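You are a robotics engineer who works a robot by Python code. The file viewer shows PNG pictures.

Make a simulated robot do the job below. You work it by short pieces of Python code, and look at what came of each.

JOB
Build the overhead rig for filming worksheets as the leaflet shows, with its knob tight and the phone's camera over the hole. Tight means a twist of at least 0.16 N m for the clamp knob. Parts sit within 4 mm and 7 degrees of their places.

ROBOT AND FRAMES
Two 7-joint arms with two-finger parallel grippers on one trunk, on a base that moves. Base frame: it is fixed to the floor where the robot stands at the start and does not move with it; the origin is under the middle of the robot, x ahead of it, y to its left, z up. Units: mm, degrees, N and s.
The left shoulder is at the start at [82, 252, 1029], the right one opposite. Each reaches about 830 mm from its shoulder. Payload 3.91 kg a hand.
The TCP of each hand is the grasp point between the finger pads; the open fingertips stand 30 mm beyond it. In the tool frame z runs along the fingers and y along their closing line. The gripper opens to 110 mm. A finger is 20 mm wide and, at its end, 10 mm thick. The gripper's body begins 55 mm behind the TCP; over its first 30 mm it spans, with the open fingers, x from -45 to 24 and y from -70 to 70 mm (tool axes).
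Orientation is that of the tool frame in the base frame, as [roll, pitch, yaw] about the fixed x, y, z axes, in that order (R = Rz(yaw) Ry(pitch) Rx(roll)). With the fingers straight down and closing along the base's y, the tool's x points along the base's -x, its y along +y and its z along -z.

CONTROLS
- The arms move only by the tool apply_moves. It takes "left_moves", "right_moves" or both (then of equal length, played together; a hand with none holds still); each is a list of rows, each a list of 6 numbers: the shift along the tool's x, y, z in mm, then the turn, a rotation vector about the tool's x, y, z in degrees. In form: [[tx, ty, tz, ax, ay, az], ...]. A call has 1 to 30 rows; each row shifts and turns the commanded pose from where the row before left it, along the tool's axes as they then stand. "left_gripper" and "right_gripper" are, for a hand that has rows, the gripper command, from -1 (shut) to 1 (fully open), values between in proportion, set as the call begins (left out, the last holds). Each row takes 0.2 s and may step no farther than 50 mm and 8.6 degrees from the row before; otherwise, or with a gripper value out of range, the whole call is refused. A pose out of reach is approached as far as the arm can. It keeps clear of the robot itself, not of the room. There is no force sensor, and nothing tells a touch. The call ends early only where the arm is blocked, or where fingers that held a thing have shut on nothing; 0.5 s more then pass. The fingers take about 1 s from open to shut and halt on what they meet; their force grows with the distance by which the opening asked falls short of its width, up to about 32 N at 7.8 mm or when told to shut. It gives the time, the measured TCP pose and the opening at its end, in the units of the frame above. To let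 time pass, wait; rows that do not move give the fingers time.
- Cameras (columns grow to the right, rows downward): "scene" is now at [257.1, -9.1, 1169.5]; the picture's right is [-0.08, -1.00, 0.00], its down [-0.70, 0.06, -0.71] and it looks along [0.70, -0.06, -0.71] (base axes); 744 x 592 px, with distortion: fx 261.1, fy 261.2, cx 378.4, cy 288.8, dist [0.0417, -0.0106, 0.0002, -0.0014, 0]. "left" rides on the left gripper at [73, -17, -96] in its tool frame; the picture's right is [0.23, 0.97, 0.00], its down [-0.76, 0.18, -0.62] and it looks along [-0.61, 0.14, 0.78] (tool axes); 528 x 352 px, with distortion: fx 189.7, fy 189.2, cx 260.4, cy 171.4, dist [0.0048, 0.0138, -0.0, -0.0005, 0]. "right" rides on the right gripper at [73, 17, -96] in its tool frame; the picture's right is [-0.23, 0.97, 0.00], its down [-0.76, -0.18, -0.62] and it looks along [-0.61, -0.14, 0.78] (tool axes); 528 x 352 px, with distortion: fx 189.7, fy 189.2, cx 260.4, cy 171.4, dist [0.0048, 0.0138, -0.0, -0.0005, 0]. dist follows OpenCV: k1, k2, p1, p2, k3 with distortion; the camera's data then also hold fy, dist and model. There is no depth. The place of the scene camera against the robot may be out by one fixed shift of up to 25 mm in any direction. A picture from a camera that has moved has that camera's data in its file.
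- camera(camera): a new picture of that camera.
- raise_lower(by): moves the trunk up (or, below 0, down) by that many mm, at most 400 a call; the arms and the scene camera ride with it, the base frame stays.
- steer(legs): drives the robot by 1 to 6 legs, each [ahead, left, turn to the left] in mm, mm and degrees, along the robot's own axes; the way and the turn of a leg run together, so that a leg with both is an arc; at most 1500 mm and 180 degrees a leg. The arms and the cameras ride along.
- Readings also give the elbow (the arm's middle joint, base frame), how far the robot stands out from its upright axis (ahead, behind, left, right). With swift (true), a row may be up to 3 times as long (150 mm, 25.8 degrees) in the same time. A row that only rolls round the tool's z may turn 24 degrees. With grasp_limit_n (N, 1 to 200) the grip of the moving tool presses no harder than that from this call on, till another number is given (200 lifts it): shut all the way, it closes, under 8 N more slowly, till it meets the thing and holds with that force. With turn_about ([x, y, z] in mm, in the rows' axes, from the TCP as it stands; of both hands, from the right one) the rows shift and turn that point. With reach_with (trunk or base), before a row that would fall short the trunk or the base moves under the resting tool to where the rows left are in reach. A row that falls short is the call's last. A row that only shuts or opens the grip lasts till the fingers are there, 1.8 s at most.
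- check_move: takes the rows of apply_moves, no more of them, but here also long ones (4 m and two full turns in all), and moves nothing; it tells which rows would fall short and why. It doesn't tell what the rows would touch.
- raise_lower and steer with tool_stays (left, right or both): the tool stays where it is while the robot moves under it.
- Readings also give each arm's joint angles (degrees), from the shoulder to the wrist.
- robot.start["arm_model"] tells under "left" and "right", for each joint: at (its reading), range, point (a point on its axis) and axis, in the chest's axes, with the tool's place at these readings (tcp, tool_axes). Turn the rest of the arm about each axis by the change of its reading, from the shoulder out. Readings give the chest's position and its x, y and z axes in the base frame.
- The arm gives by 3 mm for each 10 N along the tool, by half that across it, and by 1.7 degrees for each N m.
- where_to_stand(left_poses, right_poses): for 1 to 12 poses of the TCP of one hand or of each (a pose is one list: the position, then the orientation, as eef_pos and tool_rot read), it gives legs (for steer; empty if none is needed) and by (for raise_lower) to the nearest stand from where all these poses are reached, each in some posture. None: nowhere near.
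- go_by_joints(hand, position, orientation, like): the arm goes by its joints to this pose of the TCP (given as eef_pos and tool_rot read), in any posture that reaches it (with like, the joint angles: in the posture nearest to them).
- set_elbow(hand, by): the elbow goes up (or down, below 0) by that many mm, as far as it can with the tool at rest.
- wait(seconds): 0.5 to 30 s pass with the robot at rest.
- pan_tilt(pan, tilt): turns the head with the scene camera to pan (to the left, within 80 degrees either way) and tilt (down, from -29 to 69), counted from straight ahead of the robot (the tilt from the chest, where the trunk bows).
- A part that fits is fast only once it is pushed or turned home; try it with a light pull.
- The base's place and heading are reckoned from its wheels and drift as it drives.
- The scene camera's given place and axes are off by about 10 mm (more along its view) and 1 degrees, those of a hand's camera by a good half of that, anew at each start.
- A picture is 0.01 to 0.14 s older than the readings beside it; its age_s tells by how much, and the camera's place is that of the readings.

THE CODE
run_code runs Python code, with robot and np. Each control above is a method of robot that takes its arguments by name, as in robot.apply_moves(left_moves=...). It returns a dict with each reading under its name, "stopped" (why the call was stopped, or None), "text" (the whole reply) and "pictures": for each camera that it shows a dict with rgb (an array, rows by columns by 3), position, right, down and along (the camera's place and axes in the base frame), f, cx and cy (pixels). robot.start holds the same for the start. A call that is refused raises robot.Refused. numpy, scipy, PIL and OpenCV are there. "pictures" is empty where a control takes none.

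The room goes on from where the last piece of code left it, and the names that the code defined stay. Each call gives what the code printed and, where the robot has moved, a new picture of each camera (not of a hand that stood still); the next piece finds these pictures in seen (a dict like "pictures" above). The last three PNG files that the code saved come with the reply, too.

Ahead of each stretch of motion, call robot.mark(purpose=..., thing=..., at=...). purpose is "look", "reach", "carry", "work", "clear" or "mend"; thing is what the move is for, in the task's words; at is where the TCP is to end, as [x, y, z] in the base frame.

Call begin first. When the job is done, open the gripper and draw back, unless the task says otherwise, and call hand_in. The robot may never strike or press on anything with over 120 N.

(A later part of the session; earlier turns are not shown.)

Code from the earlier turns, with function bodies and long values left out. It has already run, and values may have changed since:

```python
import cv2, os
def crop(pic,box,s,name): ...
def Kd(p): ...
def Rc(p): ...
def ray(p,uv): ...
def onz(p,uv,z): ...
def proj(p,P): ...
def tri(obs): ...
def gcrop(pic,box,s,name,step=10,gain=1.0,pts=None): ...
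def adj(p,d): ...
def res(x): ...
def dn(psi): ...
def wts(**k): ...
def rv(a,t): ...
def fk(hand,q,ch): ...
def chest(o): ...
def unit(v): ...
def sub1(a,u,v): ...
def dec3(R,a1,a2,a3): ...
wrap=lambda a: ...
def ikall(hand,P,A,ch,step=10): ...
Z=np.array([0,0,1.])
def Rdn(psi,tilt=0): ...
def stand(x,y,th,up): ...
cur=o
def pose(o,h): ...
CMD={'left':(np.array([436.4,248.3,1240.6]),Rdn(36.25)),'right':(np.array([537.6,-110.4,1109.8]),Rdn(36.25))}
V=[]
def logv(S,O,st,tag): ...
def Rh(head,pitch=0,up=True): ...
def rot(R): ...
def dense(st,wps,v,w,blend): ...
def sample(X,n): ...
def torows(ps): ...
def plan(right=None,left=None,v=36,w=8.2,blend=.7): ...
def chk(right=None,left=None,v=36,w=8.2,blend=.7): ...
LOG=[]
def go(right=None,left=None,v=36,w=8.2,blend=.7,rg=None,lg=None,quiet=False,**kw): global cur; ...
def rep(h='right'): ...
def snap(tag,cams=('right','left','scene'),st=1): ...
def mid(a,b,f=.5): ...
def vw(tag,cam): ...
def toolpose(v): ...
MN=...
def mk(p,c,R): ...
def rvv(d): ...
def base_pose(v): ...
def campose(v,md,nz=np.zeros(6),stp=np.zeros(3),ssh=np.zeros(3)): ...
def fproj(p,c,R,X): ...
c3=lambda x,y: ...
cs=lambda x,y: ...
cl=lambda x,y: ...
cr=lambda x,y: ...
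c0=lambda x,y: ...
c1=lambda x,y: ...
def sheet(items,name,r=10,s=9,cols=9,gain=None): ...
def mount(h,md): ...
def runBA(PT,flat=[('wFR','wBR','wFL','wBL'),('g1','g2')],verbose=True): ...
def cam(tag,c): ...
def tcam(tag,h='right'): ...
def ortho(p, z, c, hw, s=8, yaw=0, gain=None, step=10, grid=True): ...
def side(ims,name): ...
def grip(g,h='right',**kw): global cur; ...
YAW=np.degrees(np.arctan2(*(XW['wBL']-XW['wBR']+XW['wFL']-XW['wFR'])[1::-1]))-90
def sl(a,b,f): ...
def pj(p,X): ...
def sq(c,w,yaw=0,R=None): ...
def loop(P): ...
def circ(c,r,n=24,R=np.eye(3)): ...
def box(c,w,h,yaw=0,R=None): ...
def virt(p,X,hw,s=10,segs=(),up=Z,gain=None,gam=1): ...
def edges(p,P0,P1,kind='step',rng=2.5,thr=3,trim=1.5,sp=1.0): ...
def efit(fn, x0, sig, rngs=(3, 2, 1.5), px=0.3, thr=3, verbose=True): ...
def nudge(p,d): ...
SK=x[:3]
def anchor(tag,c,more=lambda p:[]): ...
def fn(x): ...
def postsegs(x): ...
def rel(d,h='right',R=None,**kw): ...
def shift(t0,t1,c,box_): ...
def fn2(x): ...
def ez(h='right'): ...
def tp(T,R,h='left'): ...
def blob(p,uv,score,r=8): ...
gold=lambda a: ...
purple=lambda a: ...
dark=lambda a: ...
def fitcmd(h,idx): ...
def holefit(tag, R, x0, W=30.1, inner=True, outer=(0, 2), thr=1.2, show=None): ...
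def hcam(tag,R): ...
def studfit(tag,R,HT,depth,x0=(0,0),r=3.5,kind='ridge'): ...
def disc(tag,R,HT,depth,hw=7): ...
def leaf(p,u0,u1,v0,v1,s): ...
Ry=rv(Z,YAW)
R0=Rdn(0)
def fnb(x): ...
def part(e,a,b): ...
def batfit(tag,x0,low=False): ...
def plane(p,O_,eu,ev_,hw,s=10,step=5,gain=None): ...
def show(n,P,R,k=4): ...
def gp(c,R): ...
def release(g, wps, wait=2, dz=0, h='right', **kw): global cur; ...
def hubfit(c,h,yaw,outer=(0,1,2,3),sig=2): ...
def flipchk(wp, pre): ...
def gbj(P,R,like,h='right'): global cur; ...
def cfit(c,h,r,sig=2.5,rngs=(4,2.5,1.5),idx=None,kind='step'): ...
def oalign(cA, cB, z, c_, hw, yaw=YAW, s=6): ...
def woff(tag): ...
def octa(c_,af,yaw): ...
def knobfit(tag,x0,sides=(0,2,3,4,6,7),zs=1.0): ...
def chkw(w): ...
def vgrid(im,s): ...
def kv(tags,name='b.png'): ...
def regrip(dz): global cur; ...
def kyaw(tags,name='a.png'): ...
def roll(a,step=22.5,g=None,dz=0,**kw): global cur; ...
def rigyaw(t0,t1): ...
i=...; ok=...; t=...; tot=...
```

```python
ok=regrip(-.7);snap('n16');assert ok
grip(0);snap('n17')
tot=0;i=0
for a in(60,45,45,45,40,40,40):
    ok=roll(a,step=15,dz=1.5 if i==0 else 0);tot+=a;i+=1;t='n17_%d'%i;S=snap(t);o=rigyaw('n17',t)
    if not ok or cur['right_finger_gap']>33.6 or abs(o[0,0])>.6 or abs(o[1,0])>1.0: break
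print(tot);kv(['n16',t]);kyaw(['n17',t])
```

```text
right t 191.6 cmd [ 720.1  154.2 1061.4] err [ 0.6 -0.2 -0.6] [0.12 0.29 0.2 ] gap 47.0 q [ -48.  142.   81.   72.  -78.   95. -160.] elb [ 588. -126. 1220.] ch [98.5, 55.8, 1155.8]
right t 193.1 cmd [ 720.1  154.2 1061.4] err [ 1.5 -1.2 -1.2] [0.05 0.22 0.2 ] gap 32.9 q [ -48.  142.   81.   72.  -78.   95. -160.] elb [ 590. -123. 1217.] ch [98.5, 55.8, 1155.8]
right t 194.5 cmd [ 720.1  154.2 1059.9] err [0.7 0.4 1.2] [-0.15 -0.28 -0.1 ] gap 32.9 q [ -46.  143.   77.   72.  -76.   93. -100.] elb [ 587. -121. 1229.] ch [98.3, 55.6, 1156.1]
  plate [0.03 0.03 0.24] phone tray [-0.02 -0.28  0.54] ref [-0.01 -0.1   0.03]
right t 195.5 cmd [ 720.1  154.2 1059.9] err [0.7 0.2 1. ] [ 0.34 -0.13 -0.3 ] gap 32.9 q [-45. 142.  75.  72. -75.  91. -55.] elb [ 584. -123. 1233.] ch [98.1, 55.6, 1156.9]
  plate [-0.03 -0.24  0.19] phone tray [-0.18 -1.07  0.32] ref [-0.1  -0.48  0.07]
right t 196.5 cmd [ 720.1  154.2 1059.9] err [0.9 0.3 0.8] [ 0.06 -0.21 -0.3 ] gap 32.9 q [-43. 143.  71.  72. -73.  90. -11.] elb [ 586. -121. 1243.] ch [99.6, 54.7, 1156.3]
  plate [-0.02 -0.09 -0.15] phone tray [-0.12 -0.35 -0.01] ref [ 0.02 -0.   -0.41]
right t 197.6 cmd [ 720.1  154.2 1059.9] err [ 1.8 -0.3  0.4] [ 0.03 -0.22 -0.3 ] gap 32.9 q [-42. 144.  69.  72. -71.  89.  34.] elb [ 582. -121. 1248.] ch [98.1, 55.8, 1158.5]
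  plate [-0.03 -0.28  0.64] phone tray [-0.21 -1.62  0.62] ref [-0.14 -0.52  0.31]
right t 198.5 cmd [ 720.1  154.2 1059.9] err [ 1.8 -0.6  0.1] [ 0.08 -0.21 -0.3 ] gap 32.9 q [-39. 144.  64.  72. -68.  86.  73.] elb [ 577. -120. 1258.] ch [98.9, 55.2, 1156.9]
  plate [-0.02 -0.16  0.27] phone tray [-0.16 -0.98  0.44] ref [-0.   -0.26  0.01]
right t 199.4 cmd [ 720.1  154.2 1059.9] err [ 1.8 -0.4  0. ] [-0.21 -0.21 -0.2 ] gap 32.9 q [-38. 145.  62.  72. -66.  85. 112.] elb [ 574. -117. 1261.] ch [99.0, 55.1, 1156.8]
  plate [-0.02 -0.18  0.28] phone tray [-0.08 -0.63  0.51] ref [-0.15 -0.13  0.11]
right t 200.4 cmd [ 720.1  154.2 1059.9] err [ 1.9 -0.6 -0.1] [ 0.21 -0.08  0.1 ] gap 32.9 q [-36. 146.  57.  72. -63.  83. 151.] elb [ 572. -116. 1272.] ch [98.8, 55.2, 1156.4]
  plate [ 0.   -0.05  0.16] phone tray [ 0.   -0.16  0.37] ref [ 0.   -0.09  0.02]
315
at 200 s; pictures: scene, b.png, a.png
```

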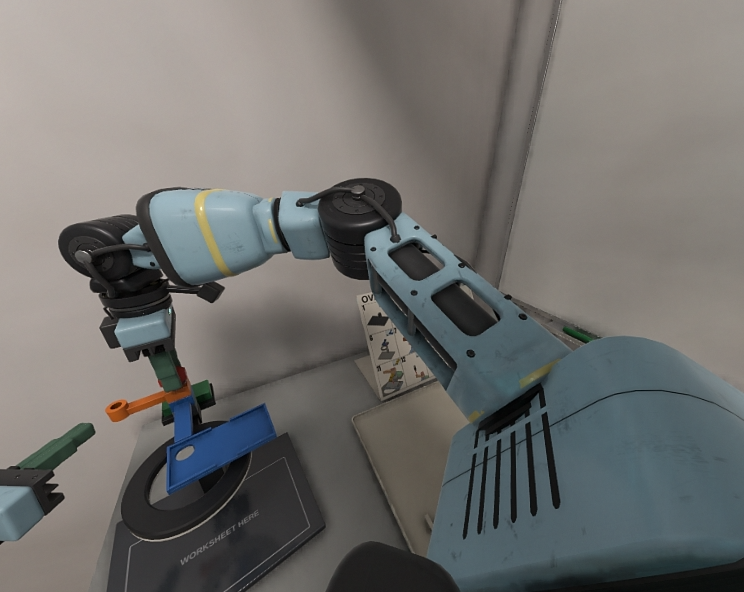

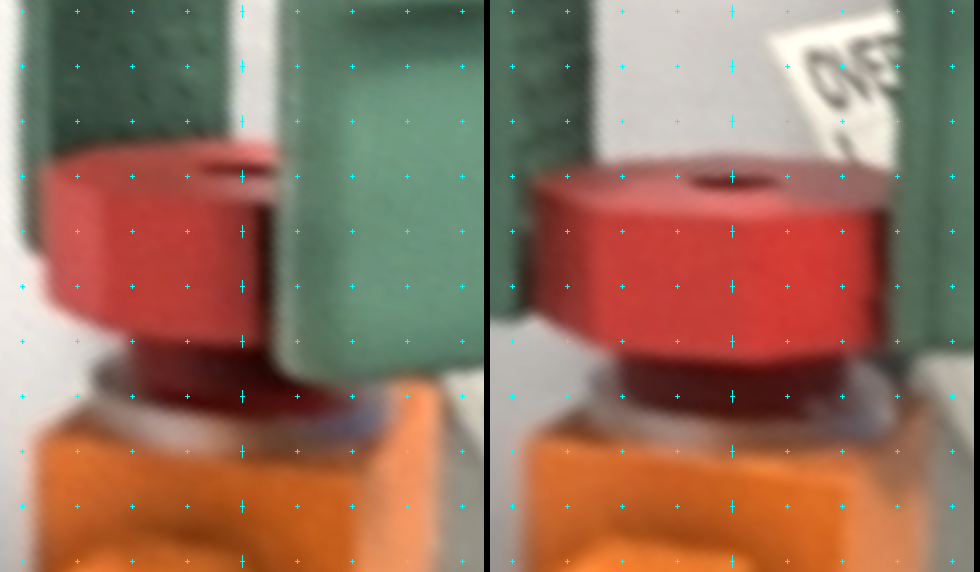

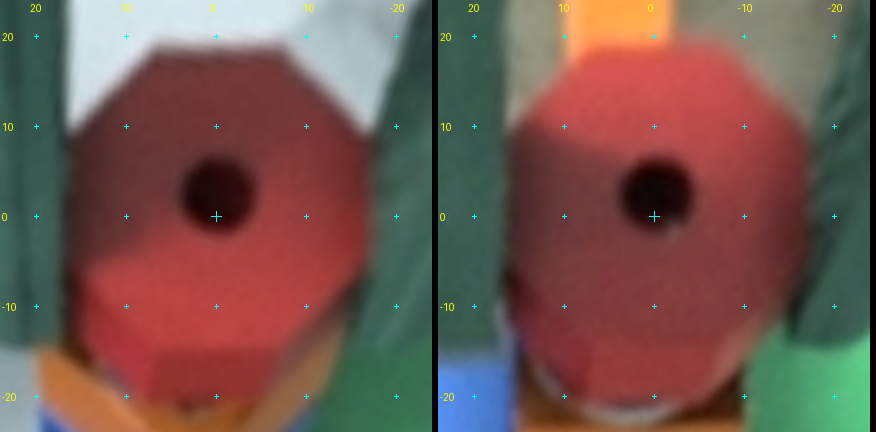

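```python
ok=regrip(-.5);snap('n18');assert ok
grip(0);snap('n19')
tot=0;i=0
for a in(20,20,20,25,25,30,30,30,30):
    ok=roll(a,step=10,dz=1.0 if i==0 else 0);tot+=a;i+=1;t='n19_%d'%i;S=snap(t);o=rigyaw('n19',t)
    if not ok or cur['right_finger_gap']>33.6 or abs(o[0,0])>.6 or abs(o[1,0])>1.2: break
print(tot);kv(['n18',t]);kyaw(['n18','n19',t])
```

```text
right t 204.3 cmd [ 720.1  154.2 1060.4] err [-0.1  1.  -1.7] [ 0.13  0.15 -0.  ] gap 46.9 q [ -48.  142.   80.   72.  -78.   94. -160.] elb [ 588. -124. 1221.] ch [97.3, 55.1, 1157.6]
right t 205.6 cmd [ 720.1  154.2 1060.4] err [ 1.  -0.3 -2.1] [ 0.01 -0.14 -0.1 ] gap 33.1 q [ -48.  142.   80.   72.  -78.   94. -160.] elb [ 588. -124. 1221.] ch [97.6, 54.9, 1157.6]
right t 206.6 cmd [ 720.1  154.2 1059.4] err [ 0.7 -0.1 -1.2] [ 0.01 -0.22 -0.2 ] gap 32.8 q [ -48.  142.   80.   72.  -78.   94. -140.] elb [ 586. -121. 1222.] ch [97.6, 54.9, 1157.3]
  plate [ 0.01  0.07 -0.09] phone tray [ 0.05  0.19 -0.01] ref [ 0.    0.21 -0.  ]
right t 207.3 cmd [ 720.1  154.2 1059.4] err [ 0.7  0.1 -1.3] [ 0.05 -0.3  -0.  ] gap 32.8 q [ -47.  142.   78.   72.  -77.   93. -120.] elb [ 587. -122. 1225.] ch [98.3, 53.9, 1156.4]
  plate [ 0.02  0.13 -0.29] phone tray [ 0.02  0.57 -0.16] ref [ 0.29  0.2  -0.22]
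right t 208.0 cmd [ 720.1  154.2 1059.4] err [ 0.7  0.2 -1.4] [ 0.14 -0.33 -0.1 ] gap 32.8 q [ -46.  142.   77.   73.  -76.   92. -100.] elb [ 587. -122. 1228.] ch [98.3, 55.3, 1156.1]
  plate [ 0.03  0.19 -0.47] phone tray [ 0.18  0.99 -0.37] ref [ 0.24  0.34 -0.37]
right t 208.9 cmd [ 720.1  154.2 1059.4] err [ 1.3  0.3 -0.4] [-0.09 -0.3   0.  ] gap 32.8 q [-46. 143.  76.  72. -76.  92. -75.] elb [ 583. -123. 1231.] ch [98.0, 55.3, 1156.7]
  plate [ 0.04  0.27 -0.48] phone tray [ 0.03  0.86 -0.5 ] ref [ 0.18  0.27 -0.3 ]
right t 209.9 cmd [ 720.1  154.2 1059.4] err [ 1.   0.2 -0.5] [ 0.2  -0.35 -0.3 ] gap 33.0 q [-45. 142.  75.  73. -75.  91. -50.] elb [ 584. -125. 1230.] ch [99.4, 55.6, 1156.7]
  plate [-0.05 -0.05 -0.37] phone tray [ 0.06  0.15 -0.46] ref [ 0.11  0.16 -0.3 ]
right t 210.8 cmd [ 720.1  154.2 1059.4] err [ 1.4  0.1 -2.5] [ 0.3 -0.2 -0.1] gap 33.0 q [-44. 143.  72.  73. -73.  90. -21.] elb [ 584. -125. 1238.] ch [99.4, 55.3, 1156.9]
  plate [ 0.    0.17 -0.52] phone tray [ 0.04  0.83 -0.77] ref [ 0.18  0.38 -0.41]
right t 211.8 cmd [ 720.1  154.2 1059.4] err [ 1.8  0.3 -2.6] [ 0.07 -0.27  0.3 ] gap 32.9 q [-43. 143.  70.  72. -72.  89.   8.] elb [ 584. -123. 1245.] ch [98.8, 54.9, 1157.0]
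  plate [-0.02 -0.03 -0.15] phone tray [-0.56 -0.21  0.19] ref [ 0.08 -0.   -0.13]
right t 213.1 cmd [ 720.1  154.2 1059.4] err [ 1.5  0.3 -2.5] [ 0.05 -0.09 -0.  ] gap 35.5 q [-41. 144.  67.  72. -70.  88.  38.] elb [ 582. -118. 1251.] ch [97.8, 54.2, 1155.9]
  plate [ 0.03  0.15 -0.31] phone tray [-0.16  0.85  0.44] ref [ 0.29  0.13 -0.22]
200
at 213 s; pictures: scene, right, b.png, a.png
```

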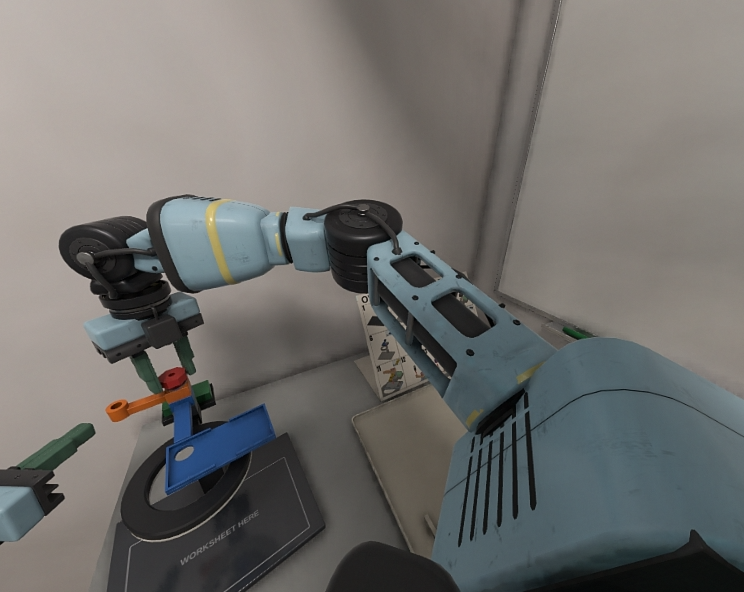

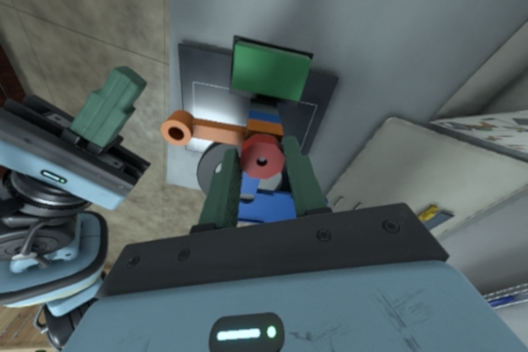

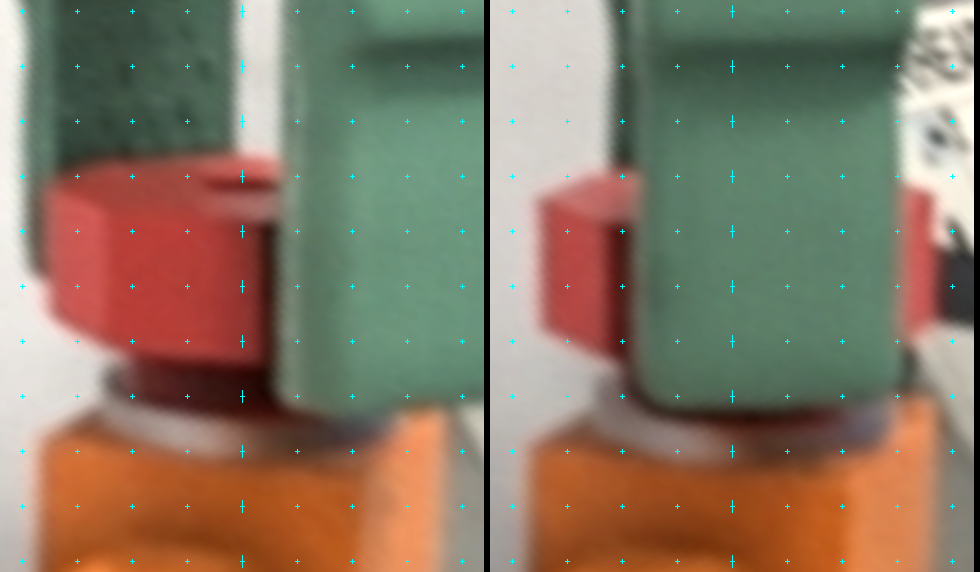

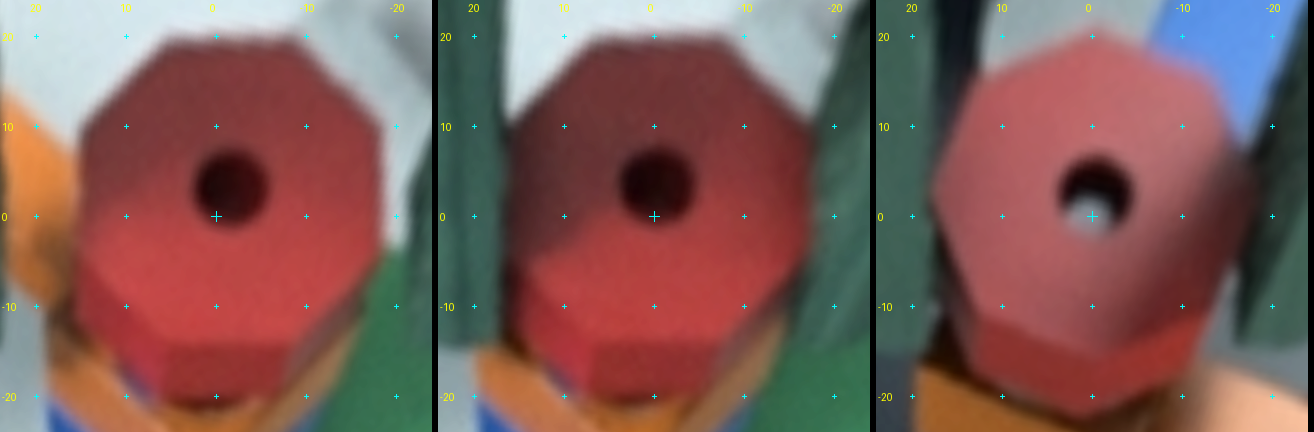

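```python
for v in V:
    if v['cam']=='right' and v['tag'][:3] in('n15','n17','n19','n8','n9','n12','n13'):
        A0=v['cmd']['right'][1];A=pose(v['o'],'right')[1];Af=fk('right',v['o']['right_joint angles'],chest(v['o']))[1];Ac=Rc(v['p'])@MN['right'][1].T
        print(v['tag'],round(v['o']['right_joint angles'][6]),np.array([rot(a@A0.T)[2] for a in(A,Af,Ac)]),round(rot(base_pose(v)[1]@A0.T)[2],2))
kyaw(['n19_6','n19_7','n19_8'])
```

```text
n8 -26 [ 0.1  -0.07 -0.08] -0.02
n9 150 [-0.2  -0.19 -0.27] -0.22
n12 -25 [-0.7  -0.52 -0.49] -0.57
n13 151 [-0.5  -0.44 -0.52] -0.49
n15 -160 [ 0.    0.02 -0.  ] 0.01
n15_1 -70 [-0.3  -0.41 -0.49] -0.4
n15_2 -26 [-0.3  -0.35 -0.25] -0.3
n15_3 19 [-0.3  -0.29 -0.26] -0.28
n15_4 63 [-0.2  -0.11 -0.17] -0.16
n15_5 107 [-0.3  -0.36 -0.27] -0.31
n15_6 151 [-0.5  -0.41 -0.52] -0.48
n17 -160 [0.2  0.08 0.03] 0.1
n17_1 -100 [-0.1  -0.21 -0.11] -0.14
n17_2 -55 [-0.3  -0.4  -0.29] -0.33
n17_3 -11 [-0.3  -0.28 -0.26] -0.28
n17_4 34 [-0.3  -0.37 -0.41] -0.36
n17_5 73 [-0.3  -0.3  -0.38] -0.33
n17_6 112 [-0.2  -0.13 -0.19] -0.17
n17_7 151 [0.1  0.12 0.01] 0.08
n19 -160 [-0.1  -0.11 -0.09] -0.1
n19_1 -140 [-0.2  -0.12 -0.15] -0.16
n19_2 -120 [-0.   -0.02  0.05] 0.01
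n19_3 -100 [-0.1  -0.05 -0.2 ] -0.12
n19_4 -75 [ 0.   -0.15 -0.12] -0.09
n19_5 -50 [-0.3  -0.29 -0.34] -0.31
n19_6 -21 [-0.1  -0.09 -0.09] -0.09
n19_7 8 [0.3  0.16 0.16] 0.21
n19_8 38 [-0.    0.03 -0.02] 0.0
at 213 s; pictures: a.png
```

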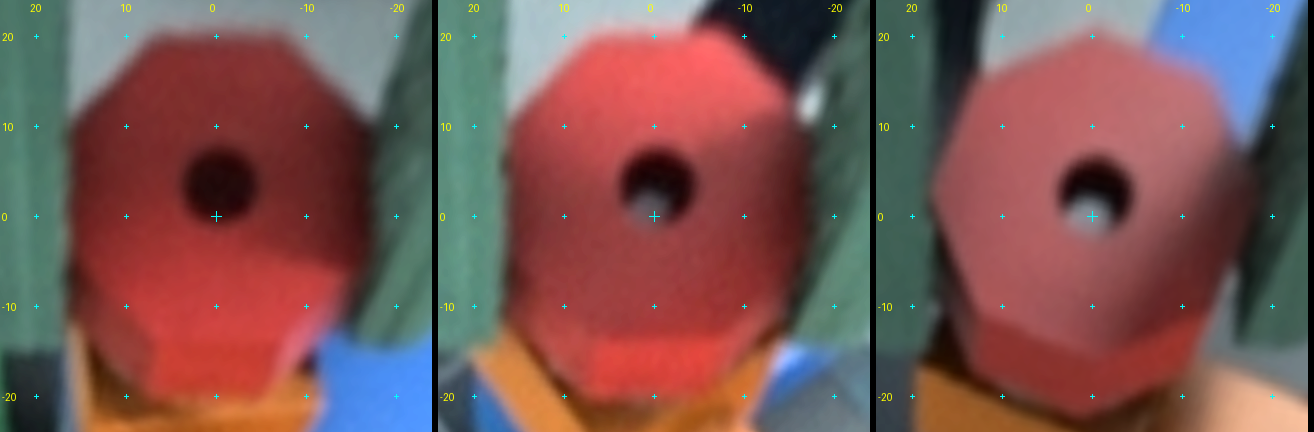

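```python
side([ortho(cam(*t),762.5,(450,-520),(85,70),3.6,-1.5,gain=1.8,step=10) for t in[('s0','right'),('r0','right'),('s1','scene')]],'a.png')
side([virt(cam(*t),[470,-500,762],(60,35),6) for t in[('r0','right'),('n19_8','right')]],'b.png')
side([ortho(cam(*t),z,SK+Ry@[-118,-44,0],(45,75),5,YAW,step=10) for t,z in[(('n17_7','right'),985),(('n19_8','scene'),985)]],'c.png')
```

```text
at 213 s; pictures: a.png, b.png, c.png
```

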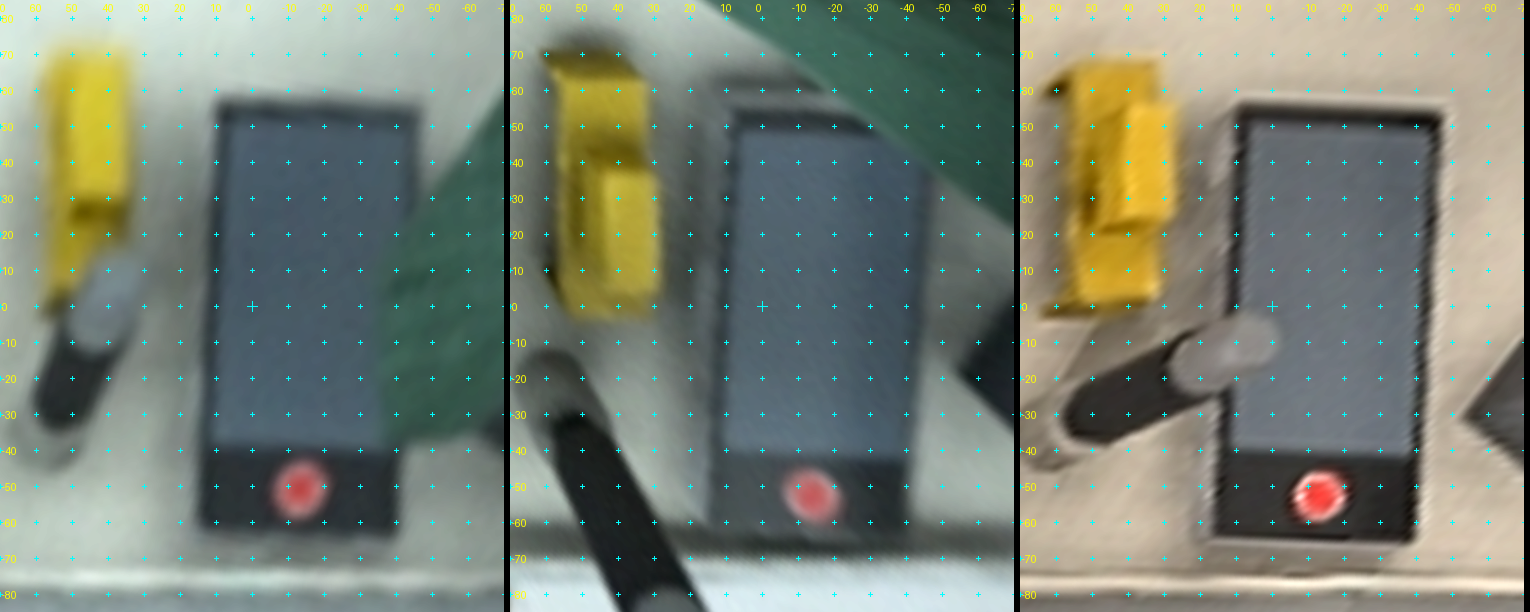

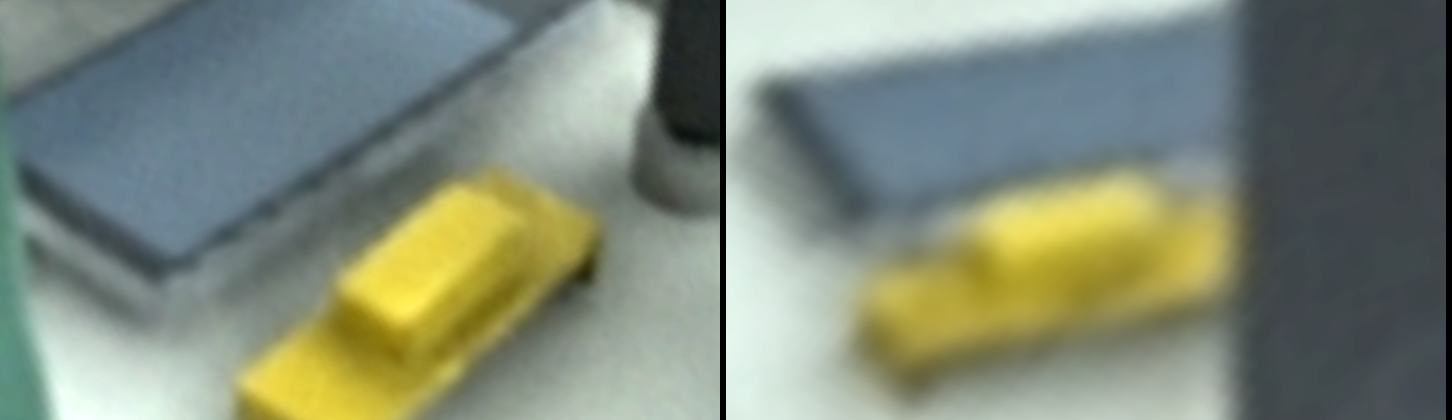

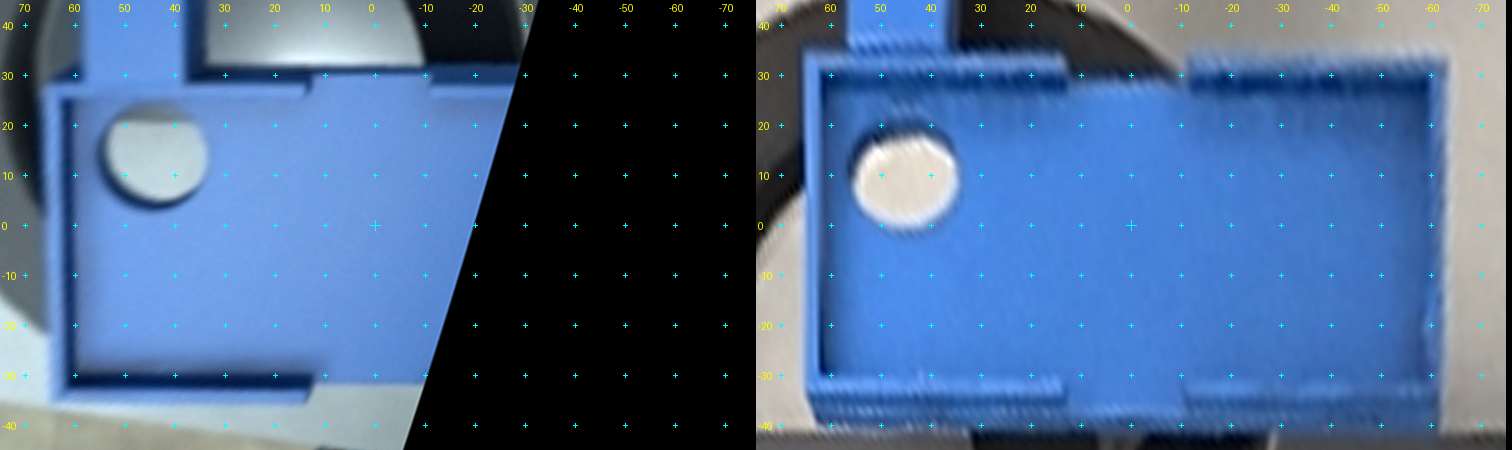

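```python
import inspect
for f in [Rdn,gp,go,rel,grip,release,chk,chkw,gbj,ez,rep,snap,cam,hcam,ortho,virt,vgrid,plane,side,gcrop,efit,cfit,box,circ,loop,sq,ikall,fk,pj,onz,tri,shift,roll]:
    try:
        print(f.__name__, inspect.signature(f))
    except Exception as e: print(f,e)
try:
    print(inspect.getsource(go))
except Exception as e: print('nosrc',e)
print(CMD['right'][0], rot(CMD['right'][1]))
snap('p0')
from PIL import Image
for c in ['scene','right','left']:
    Image.fromarray(cam('p0',c)['rgb']).resize((1056,704) if c!='scene' else (1116,888)).save(f'p0_{c}.png')
```

```text
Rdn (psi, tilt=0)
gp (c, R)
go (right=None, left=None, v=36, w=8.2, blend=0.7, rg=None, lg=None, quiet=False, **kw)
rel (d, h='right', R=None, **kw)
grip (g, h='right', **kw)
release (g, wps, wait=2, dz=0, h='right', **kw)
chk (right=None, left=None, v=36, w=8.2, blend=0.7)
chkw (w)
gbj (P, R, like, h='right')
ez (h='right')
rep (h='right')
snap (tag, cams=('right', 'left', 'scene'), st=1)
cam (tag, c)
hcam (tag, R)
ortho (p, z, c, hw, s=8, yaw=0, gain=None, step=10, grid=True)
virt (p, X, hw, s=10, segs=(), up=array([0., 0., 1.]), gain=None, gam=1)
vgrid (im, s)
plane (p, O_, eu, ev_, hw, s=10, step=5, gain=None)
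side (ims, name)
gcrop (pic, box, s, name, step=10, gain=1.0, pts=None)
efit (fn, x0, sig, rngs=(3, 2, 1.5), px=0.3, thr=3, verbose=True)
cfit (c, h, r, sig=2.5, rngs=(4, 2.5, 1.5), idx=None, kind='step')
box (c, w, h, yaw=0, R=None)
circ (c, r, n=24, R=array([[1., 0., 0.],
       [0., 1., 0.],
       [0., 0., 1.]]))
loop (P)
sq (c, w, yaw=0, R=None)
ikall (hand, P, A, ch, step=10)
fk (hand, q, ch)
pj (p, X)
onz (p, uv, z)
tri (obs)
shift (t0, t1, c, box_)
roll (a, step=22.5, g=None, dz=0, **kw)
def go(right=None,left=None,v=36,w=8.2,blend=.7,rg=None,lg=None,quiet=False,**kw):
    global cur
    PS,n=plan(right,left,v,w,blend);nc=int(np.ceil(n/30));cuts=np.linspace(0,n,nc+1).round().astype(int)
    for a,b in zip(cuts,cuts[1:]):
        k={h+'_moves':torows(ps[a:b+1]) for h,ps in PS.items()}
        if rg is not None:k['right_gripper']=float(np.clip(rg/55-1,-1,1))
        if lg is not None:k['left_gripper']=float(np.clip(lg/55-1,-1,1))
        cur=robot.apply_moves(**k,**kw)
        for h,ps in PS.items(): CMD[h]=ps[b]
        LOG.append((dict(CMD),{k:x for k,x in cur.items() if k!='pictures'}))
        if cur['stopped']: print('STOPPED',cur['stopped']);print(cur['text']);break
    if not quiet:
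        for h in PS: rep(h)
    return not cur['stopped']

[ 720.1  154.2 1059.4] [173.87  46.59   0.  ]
at 213 s; pictures: p0_scene.png, p0_right.png, p0_left.png
```

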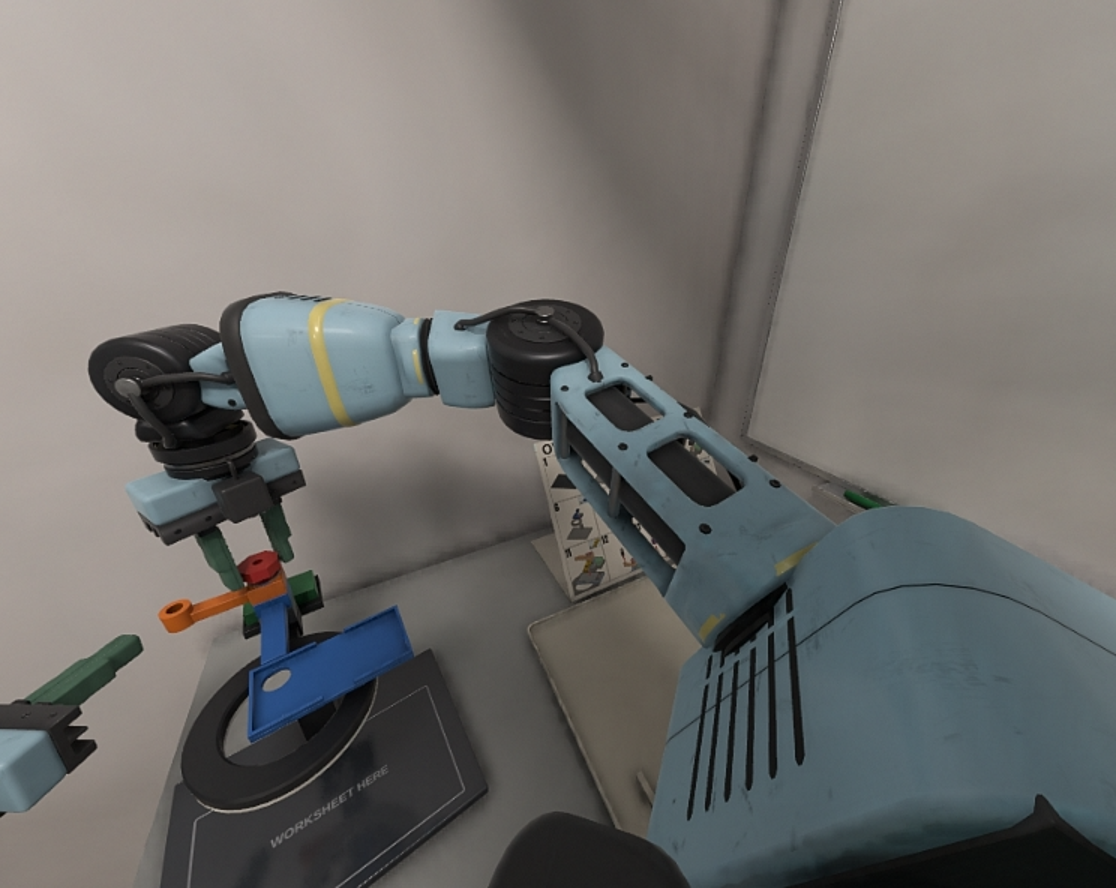

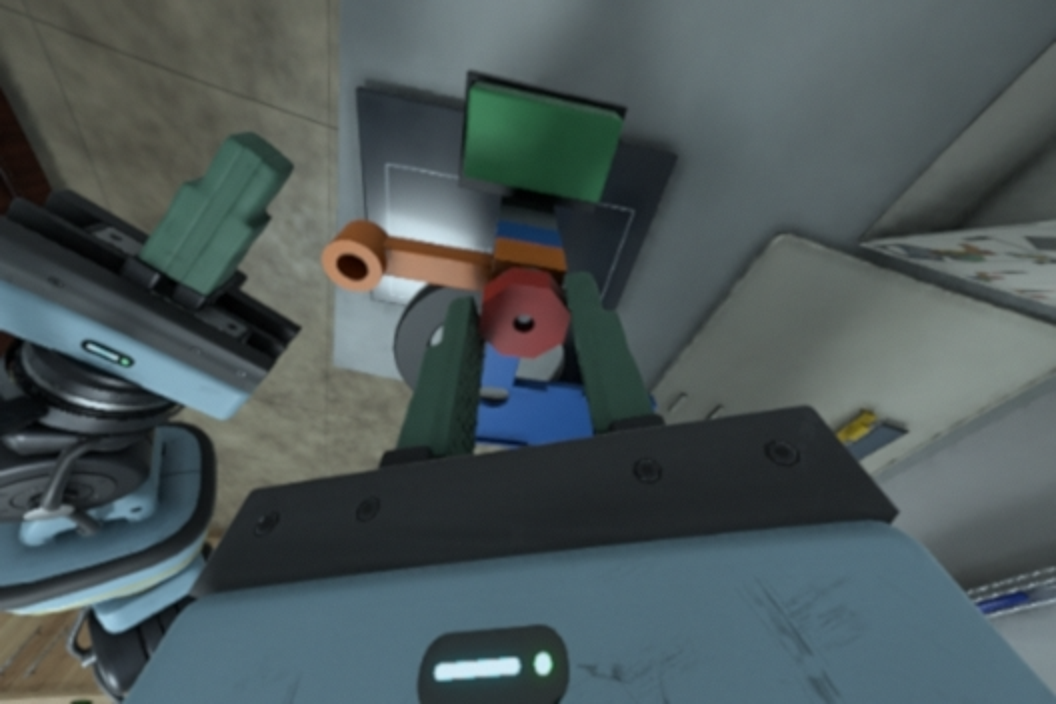

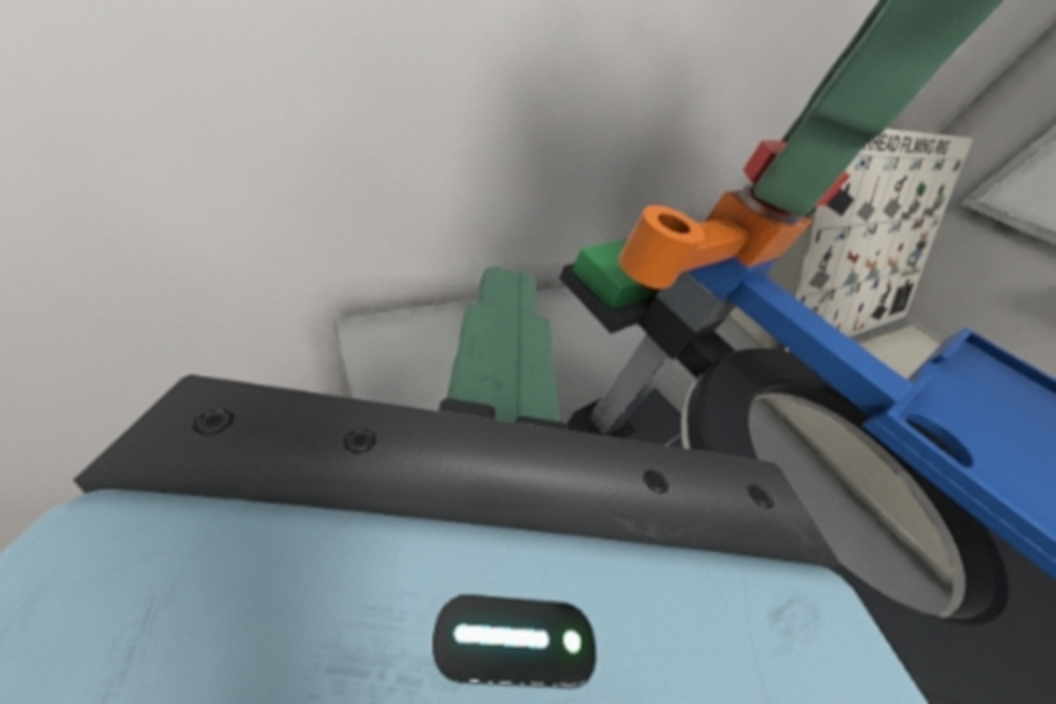

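```python
P0=CMD['right'][0]
wps=[(P0+[0,0,26],Rdn(210)),([670,40,1092],Rdn(205)),([540,-280,1000],Rdn(188)),([447,-532,870],Rdn(175.5)),([446,-536,822],Rdn(175.5))]
chk(right=wps)
chkw(wps+[([446,-536,785.5],Rdn(175.5))])
for P,R in wps+[([446,-536,785.5],Rdn(175.5)),(SK+Ry@[-119,-43,181],Rdn(276.4))]:
    s=[x for x in ikall('right',P,R,chest(cur)) if x[1][5]>0]
    print(np.round(P),len(s),[(round(x[0]),np.round(x[1]).tolist()) for x in s[:2]])
```

```text
25 every row is in reach
6 every row is in reach
[ 720.  154. 1085.] 14 [(26, [143.0, 34.0, -116.0, 70.0, -66.0, 89.0, 36.0]), (20, [137.0, 36.0, -104.0, 70.0, -74.0, 95.0, 38.0])]
[ 670   40 1092] 13 [(23, [-27.0, 124.0, 62.0, 98.0, -70.0, 91.0, 48.0]), (19, [-17.0, 128.0, 47.0, 98.0, -63.0, 84.0, 45.0])]
[ 540 -280 1000] 18 [(12, [116.0, 2.0, 81.0, 132.0, 84.0, 96.0, -106.0]), (12, [125.0, 1.0, 86.0, 132.0, 81.0, 87.0, -105.0])]
[ 447 -532  870] 29 [(41, [119.0, 53.0, 104.0, 103.0, 92.0, 73.0, -116.0]), (38, [132.0, 55.0, 100.0, 103.0, 86.0, 65.0, -116.0])]
[ 446 -536  822] 33 [(36, [134.0, 60.0, 107.0, 100.0, 86.0, 56.0, -116.0]), (35, [120.0, 58.0, 112.0, 100.0, 92.0, 64.0, -116.0])]
[ 446. -536.  786.] 36 [(35, [-6.0, 112.0, -87.0, 97.0, 66.0, 32.0, -110.0]), (35, [13.0, 112.0, -98.0, 97.0, 52.0, 26.0, -102.0])]
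[ 610.   97. 1014.] 12 [(28, [142.0, 51.0, -114.0, 108.0, -75.0, 82.0, -7.0]), (25, [130.0, 53.0, -98.0, 108.0, -81.0, 90.0, -6.0])]
at 213 s; pictures: scene
```

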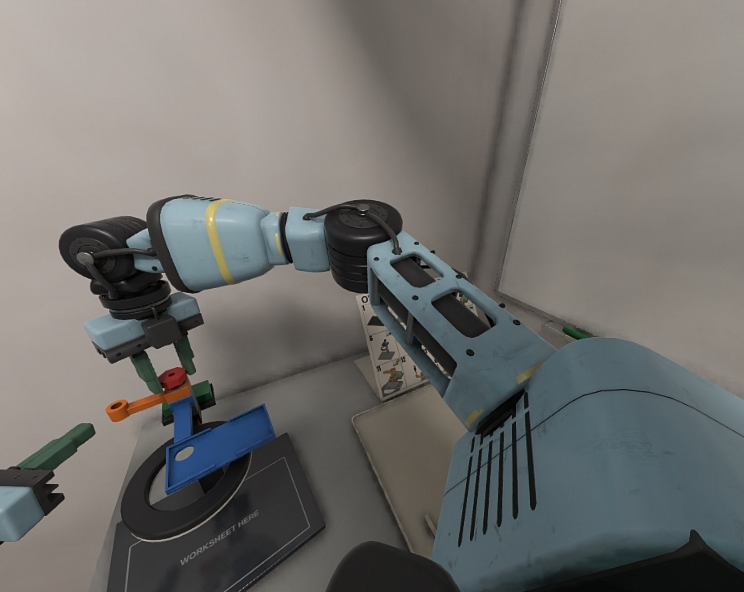

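```python
robot.mark(purpose='clear',thing='clamp knob',at=[float(v) for v in wps[0][0]])
ok=release(68,[wps[0]],wait=3)
snap('p1')
if ok:
    robot.mark(purpose='reach',thing='phone',at=[446,-536,786])
    go(right=wps[1:])
    snap('p2')
    c=cam('p2','right')
    ortho(c,762.5,(455,-515),(85,70),6).save('a.png')
```

```text
right t 215.0 cmd [ 720.1  154.2 1085.4] err [ 1.5  0.5 -1.3] [ 0.05 -0.09 -0.  ] gap 68.3 q [-40. 144.  69.  70. -70.  91.  38.] elb [ 576. -122. 1259.] ch [97.7, 54.2, 1156.2]
right t 220.5 cmd [ 446. -536.  822.] err [ 0.3  0.3 -2. ] [0.11 0.09 0.2 ] gap 68.3 q [ -42.   27.   74.   99. -111.   88.  -10.] elb [ 157. -432. 1032.] ch [97.5, 54.3, 1156.0]
at 220 s; pictures: scene, right, a.png
```

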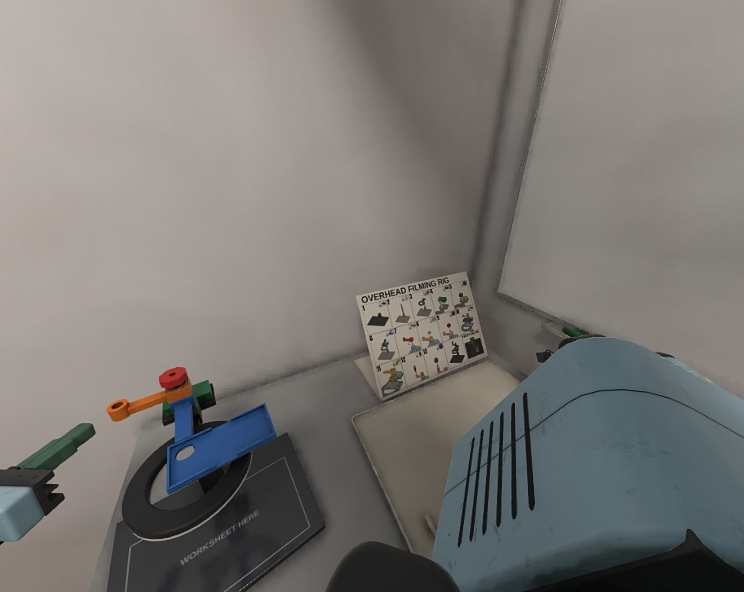

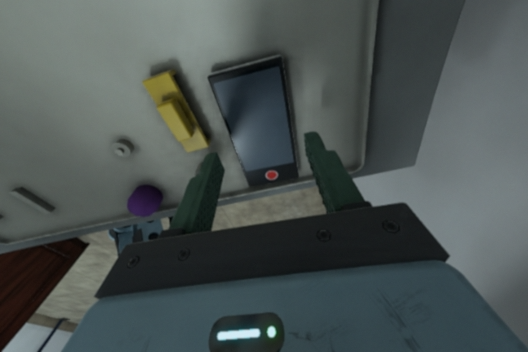

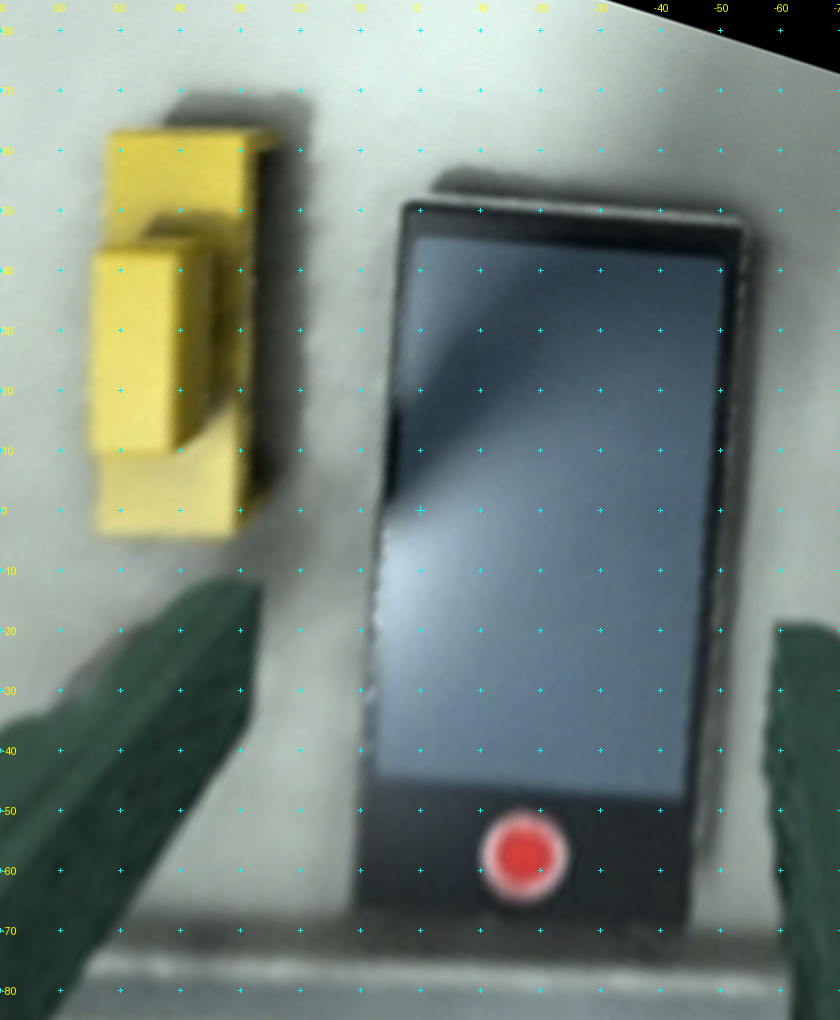

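```python
def rect(c,L,W,yaw,R=None):
    R=rv(Z,yaw) if R is None else R
    return np.array(c,float)+np.array([[L/2,W/2,0],[-L/2,W/2,0],[-L/2,-W/2,0],[L/2,-W/2,0]])@R.T
def sub(e,a=.06,b=.94): return (e[0]+a*(e[1]-e[0]),e[0]+b*(e[1]-e[0]))
c=cam('p2','right')
x=efit(lambda x:[(c,*sub(e),'step') for e in loop(rect([x[0],x[1],762.5],x[3],x[4],x[2]))],[446,-536,-4,120,57],[2,2,2,2,2])
PH=x
segs=loop(rect([x[0],x[1],762.5],x[3],x[4],x[2]));segs2=loop(rect([x[0],x[1],754.5],x[3],x[4],x[2]))
ims=[]
for t in ['p2','w0','k0']:
    cc=cam(t,'right');print(t,cc['position'],pj(cc,np.array([[446,-536,762.]])))
    ims.append(virt(cc,[446,-536,760],(70,70),4,[segs,segs2]))
side(ims,'a.png')
print(ez())
```

```text
fit [ 445.49 -534.69   -4.41  118.29   54.39] sd [0.06 0.05 0.07 0.13 0.09] rms 0.41 [(40, -0.0), (33, -0.0), (34, -0.0), (40, 0.0)]
p2 [ 526.76 -560.03  920.37] [[260.83 135.28]]
w0 [ 478.67 -382.02  943.29] [[195.71 251.54]]
k0 [ 404.22 -595.18  952.94] [[299.98 215.61]]
[ 0.05  0.   -2.11]
at 220 s; pictures: a.png
```

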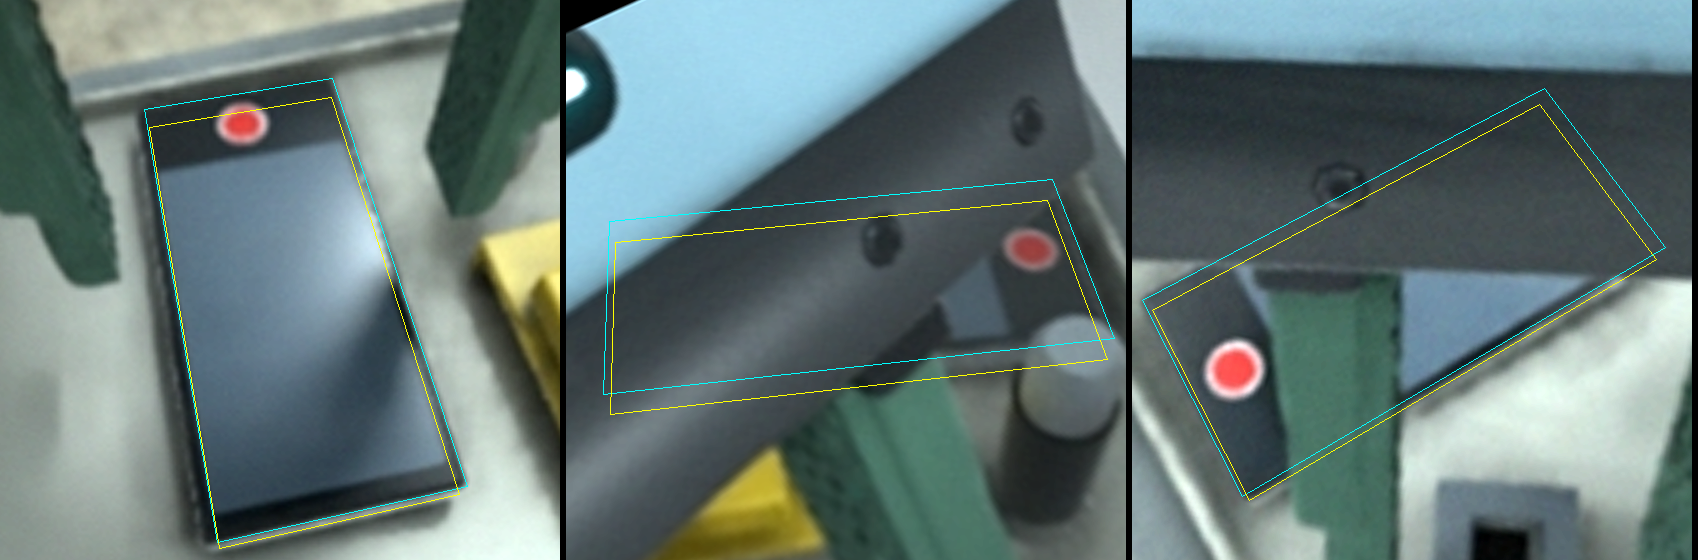

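```python
obs=[]
for t in ['p2','w0','k0']:
    cc=cam(t,'right');uv=pj(cc,np.array([[397,-532,762.5]]))[0]
    a=cc['rgb'].astype(float);u0,v0=int(uv[0]),int(uv[1]);s=a[v0-12:v0+13,u0-12:u0+13]
    w=np.clip(s[...,0]-.5*(s[...,1]+s[...,2])-20,0,None);V,U=np.mgrid[v0-12:v0+13,u0-12:u0+13]
    p=np.array([(w*U).sum(),(w*V).sum()])/w.sum();obs.append((cc,p));print(t,p,onz(cc,p,762.5))
print(tri(obs))
c=cam('p2','right')
ortho(c,762.5,PH[:2],(70,40),8,PH[2],step=5).save('a.png')
CR=SK+Ry@[-119,-43,0]
ims=[]
for t,cn in [('p2','scene'),('p1','right'),('p2','left')]:
    ims.append(ortho(cam(t,cn),988,CR[:2],(45,75),7,YAW,step=5))
W=ims[0].size[0];H=ims[0].size[1]
im=Image.new('RGB',(W,3*H));[im.paste(i,(0,k*H)) for k,i in enumerate(ims)];im.save('b.png')
```

```text
p2 [271.27 174.63] [ 397.44 -532.47  762.5 ]
Traceback (most recent call last):
  File "code107", line 4, in <module>
    cc=cam(t,'right');uv=pj(cc,np.array([[397,-532,762.5]]))[0]
  File "code20", line 38, in cam
    v=vw(tag,c)
  File "code17", line 3, in vw
    def vw(tag,cam): return [v for v in V if v['tag']==tag and v['cam']==cam][-1]
                                             ~^^^^^^^
IndexError: only integers, slices (`:`), ellipsis (`...`), numpy.newaxis (`None`) and integer or boolean arrays are valid indices
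at 220 s; pictures: none, as the robot has not moved
```

```python
import gc
found=[o for o in gc.get_objects() if isinstance(o,dict) and 'tag' in o and 'cam' in o and 'p' in o and isinstance(o.get('tag'),str) and isinstance(o.get('cam'),str)]
print(len(found),sorted({(o['tag'],o['cam']) for o in found}))
lists=[o for o in gc.get_objects() if isinstance(o,list) and len(o)>5 and isinstance(o[0],dict) and 'tag' in o[0]]
print([len(l) for l in lists])
import os
print([f for f in os.listdir('.')][:200])
```

```text
16 [('n19_8', 'scene'), ('s0', 'left'), ('s0', 'right'), ('s0', 'scene'), ('s1', 'left'), ('s1', 'right'), ('s1', 'scene'), ('s2', 'left'), ('s2', 'right'), ('s2', 'scene'), ('s3', 'left'), ('s3', 'right'), ('s3', 'scene'), ('s4', 'left'), ('s4', 'right'), ('s4', 'scene')]
[16]
['p0_left.png', 'p0_scene.png', 'now.json', '.link', '.new', 'a.png', '.mark', 'c.png', '.shown', 'd.png', 'e.png', 'printed.txt', 'p0_right.png', 'pics', 'f.png', 'b.png']
at 220 s; pictures: none, as the robot has not moved
```

```python
VIEWS=list(lists[0])
def logv(S,O,st,tag):
    for k,p in S.items(): VIEWS.append(dict(cam=k,p=p,o=O,st=st,tag=tag,cmd=dict(CMD)))
def vw(tag,cam): return [v for v in VIEWS if v['tag']==tag and v['cam']==cam][-1]
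def stack(ims,name):
    w_=max(i.size[0] for i in ims);im=Image.new('RGB',(w_,sum(i.size[1]+6 for i in ims)));y=0
    for i in ims: im.paste(i,(0,y));y+=i.size[1]+6
    im.save(name)
snap('p2')
c=cam('p2','right')
ortho(c,762.5,PH[:2],(70,40),8,PH[2],step=5).save('a.png')
CR=SK+Ry@[-119,-43,0]
stack([ortho(cam(t,cn),988,CR[:2],(45,75),7,YAW,step=5) for t,cn in [('p2','scene'),('p2','left')]],'b.png')
print(cam('p2','scene')['position'],cam('p2','left')['position'],CR)
```

```text
[ 275.31   25.66 1343.27] [ 637.    340.92 1073.5 ] [609.98  97.   833.49]
at 220 s; pictures: a.png, b.png
```

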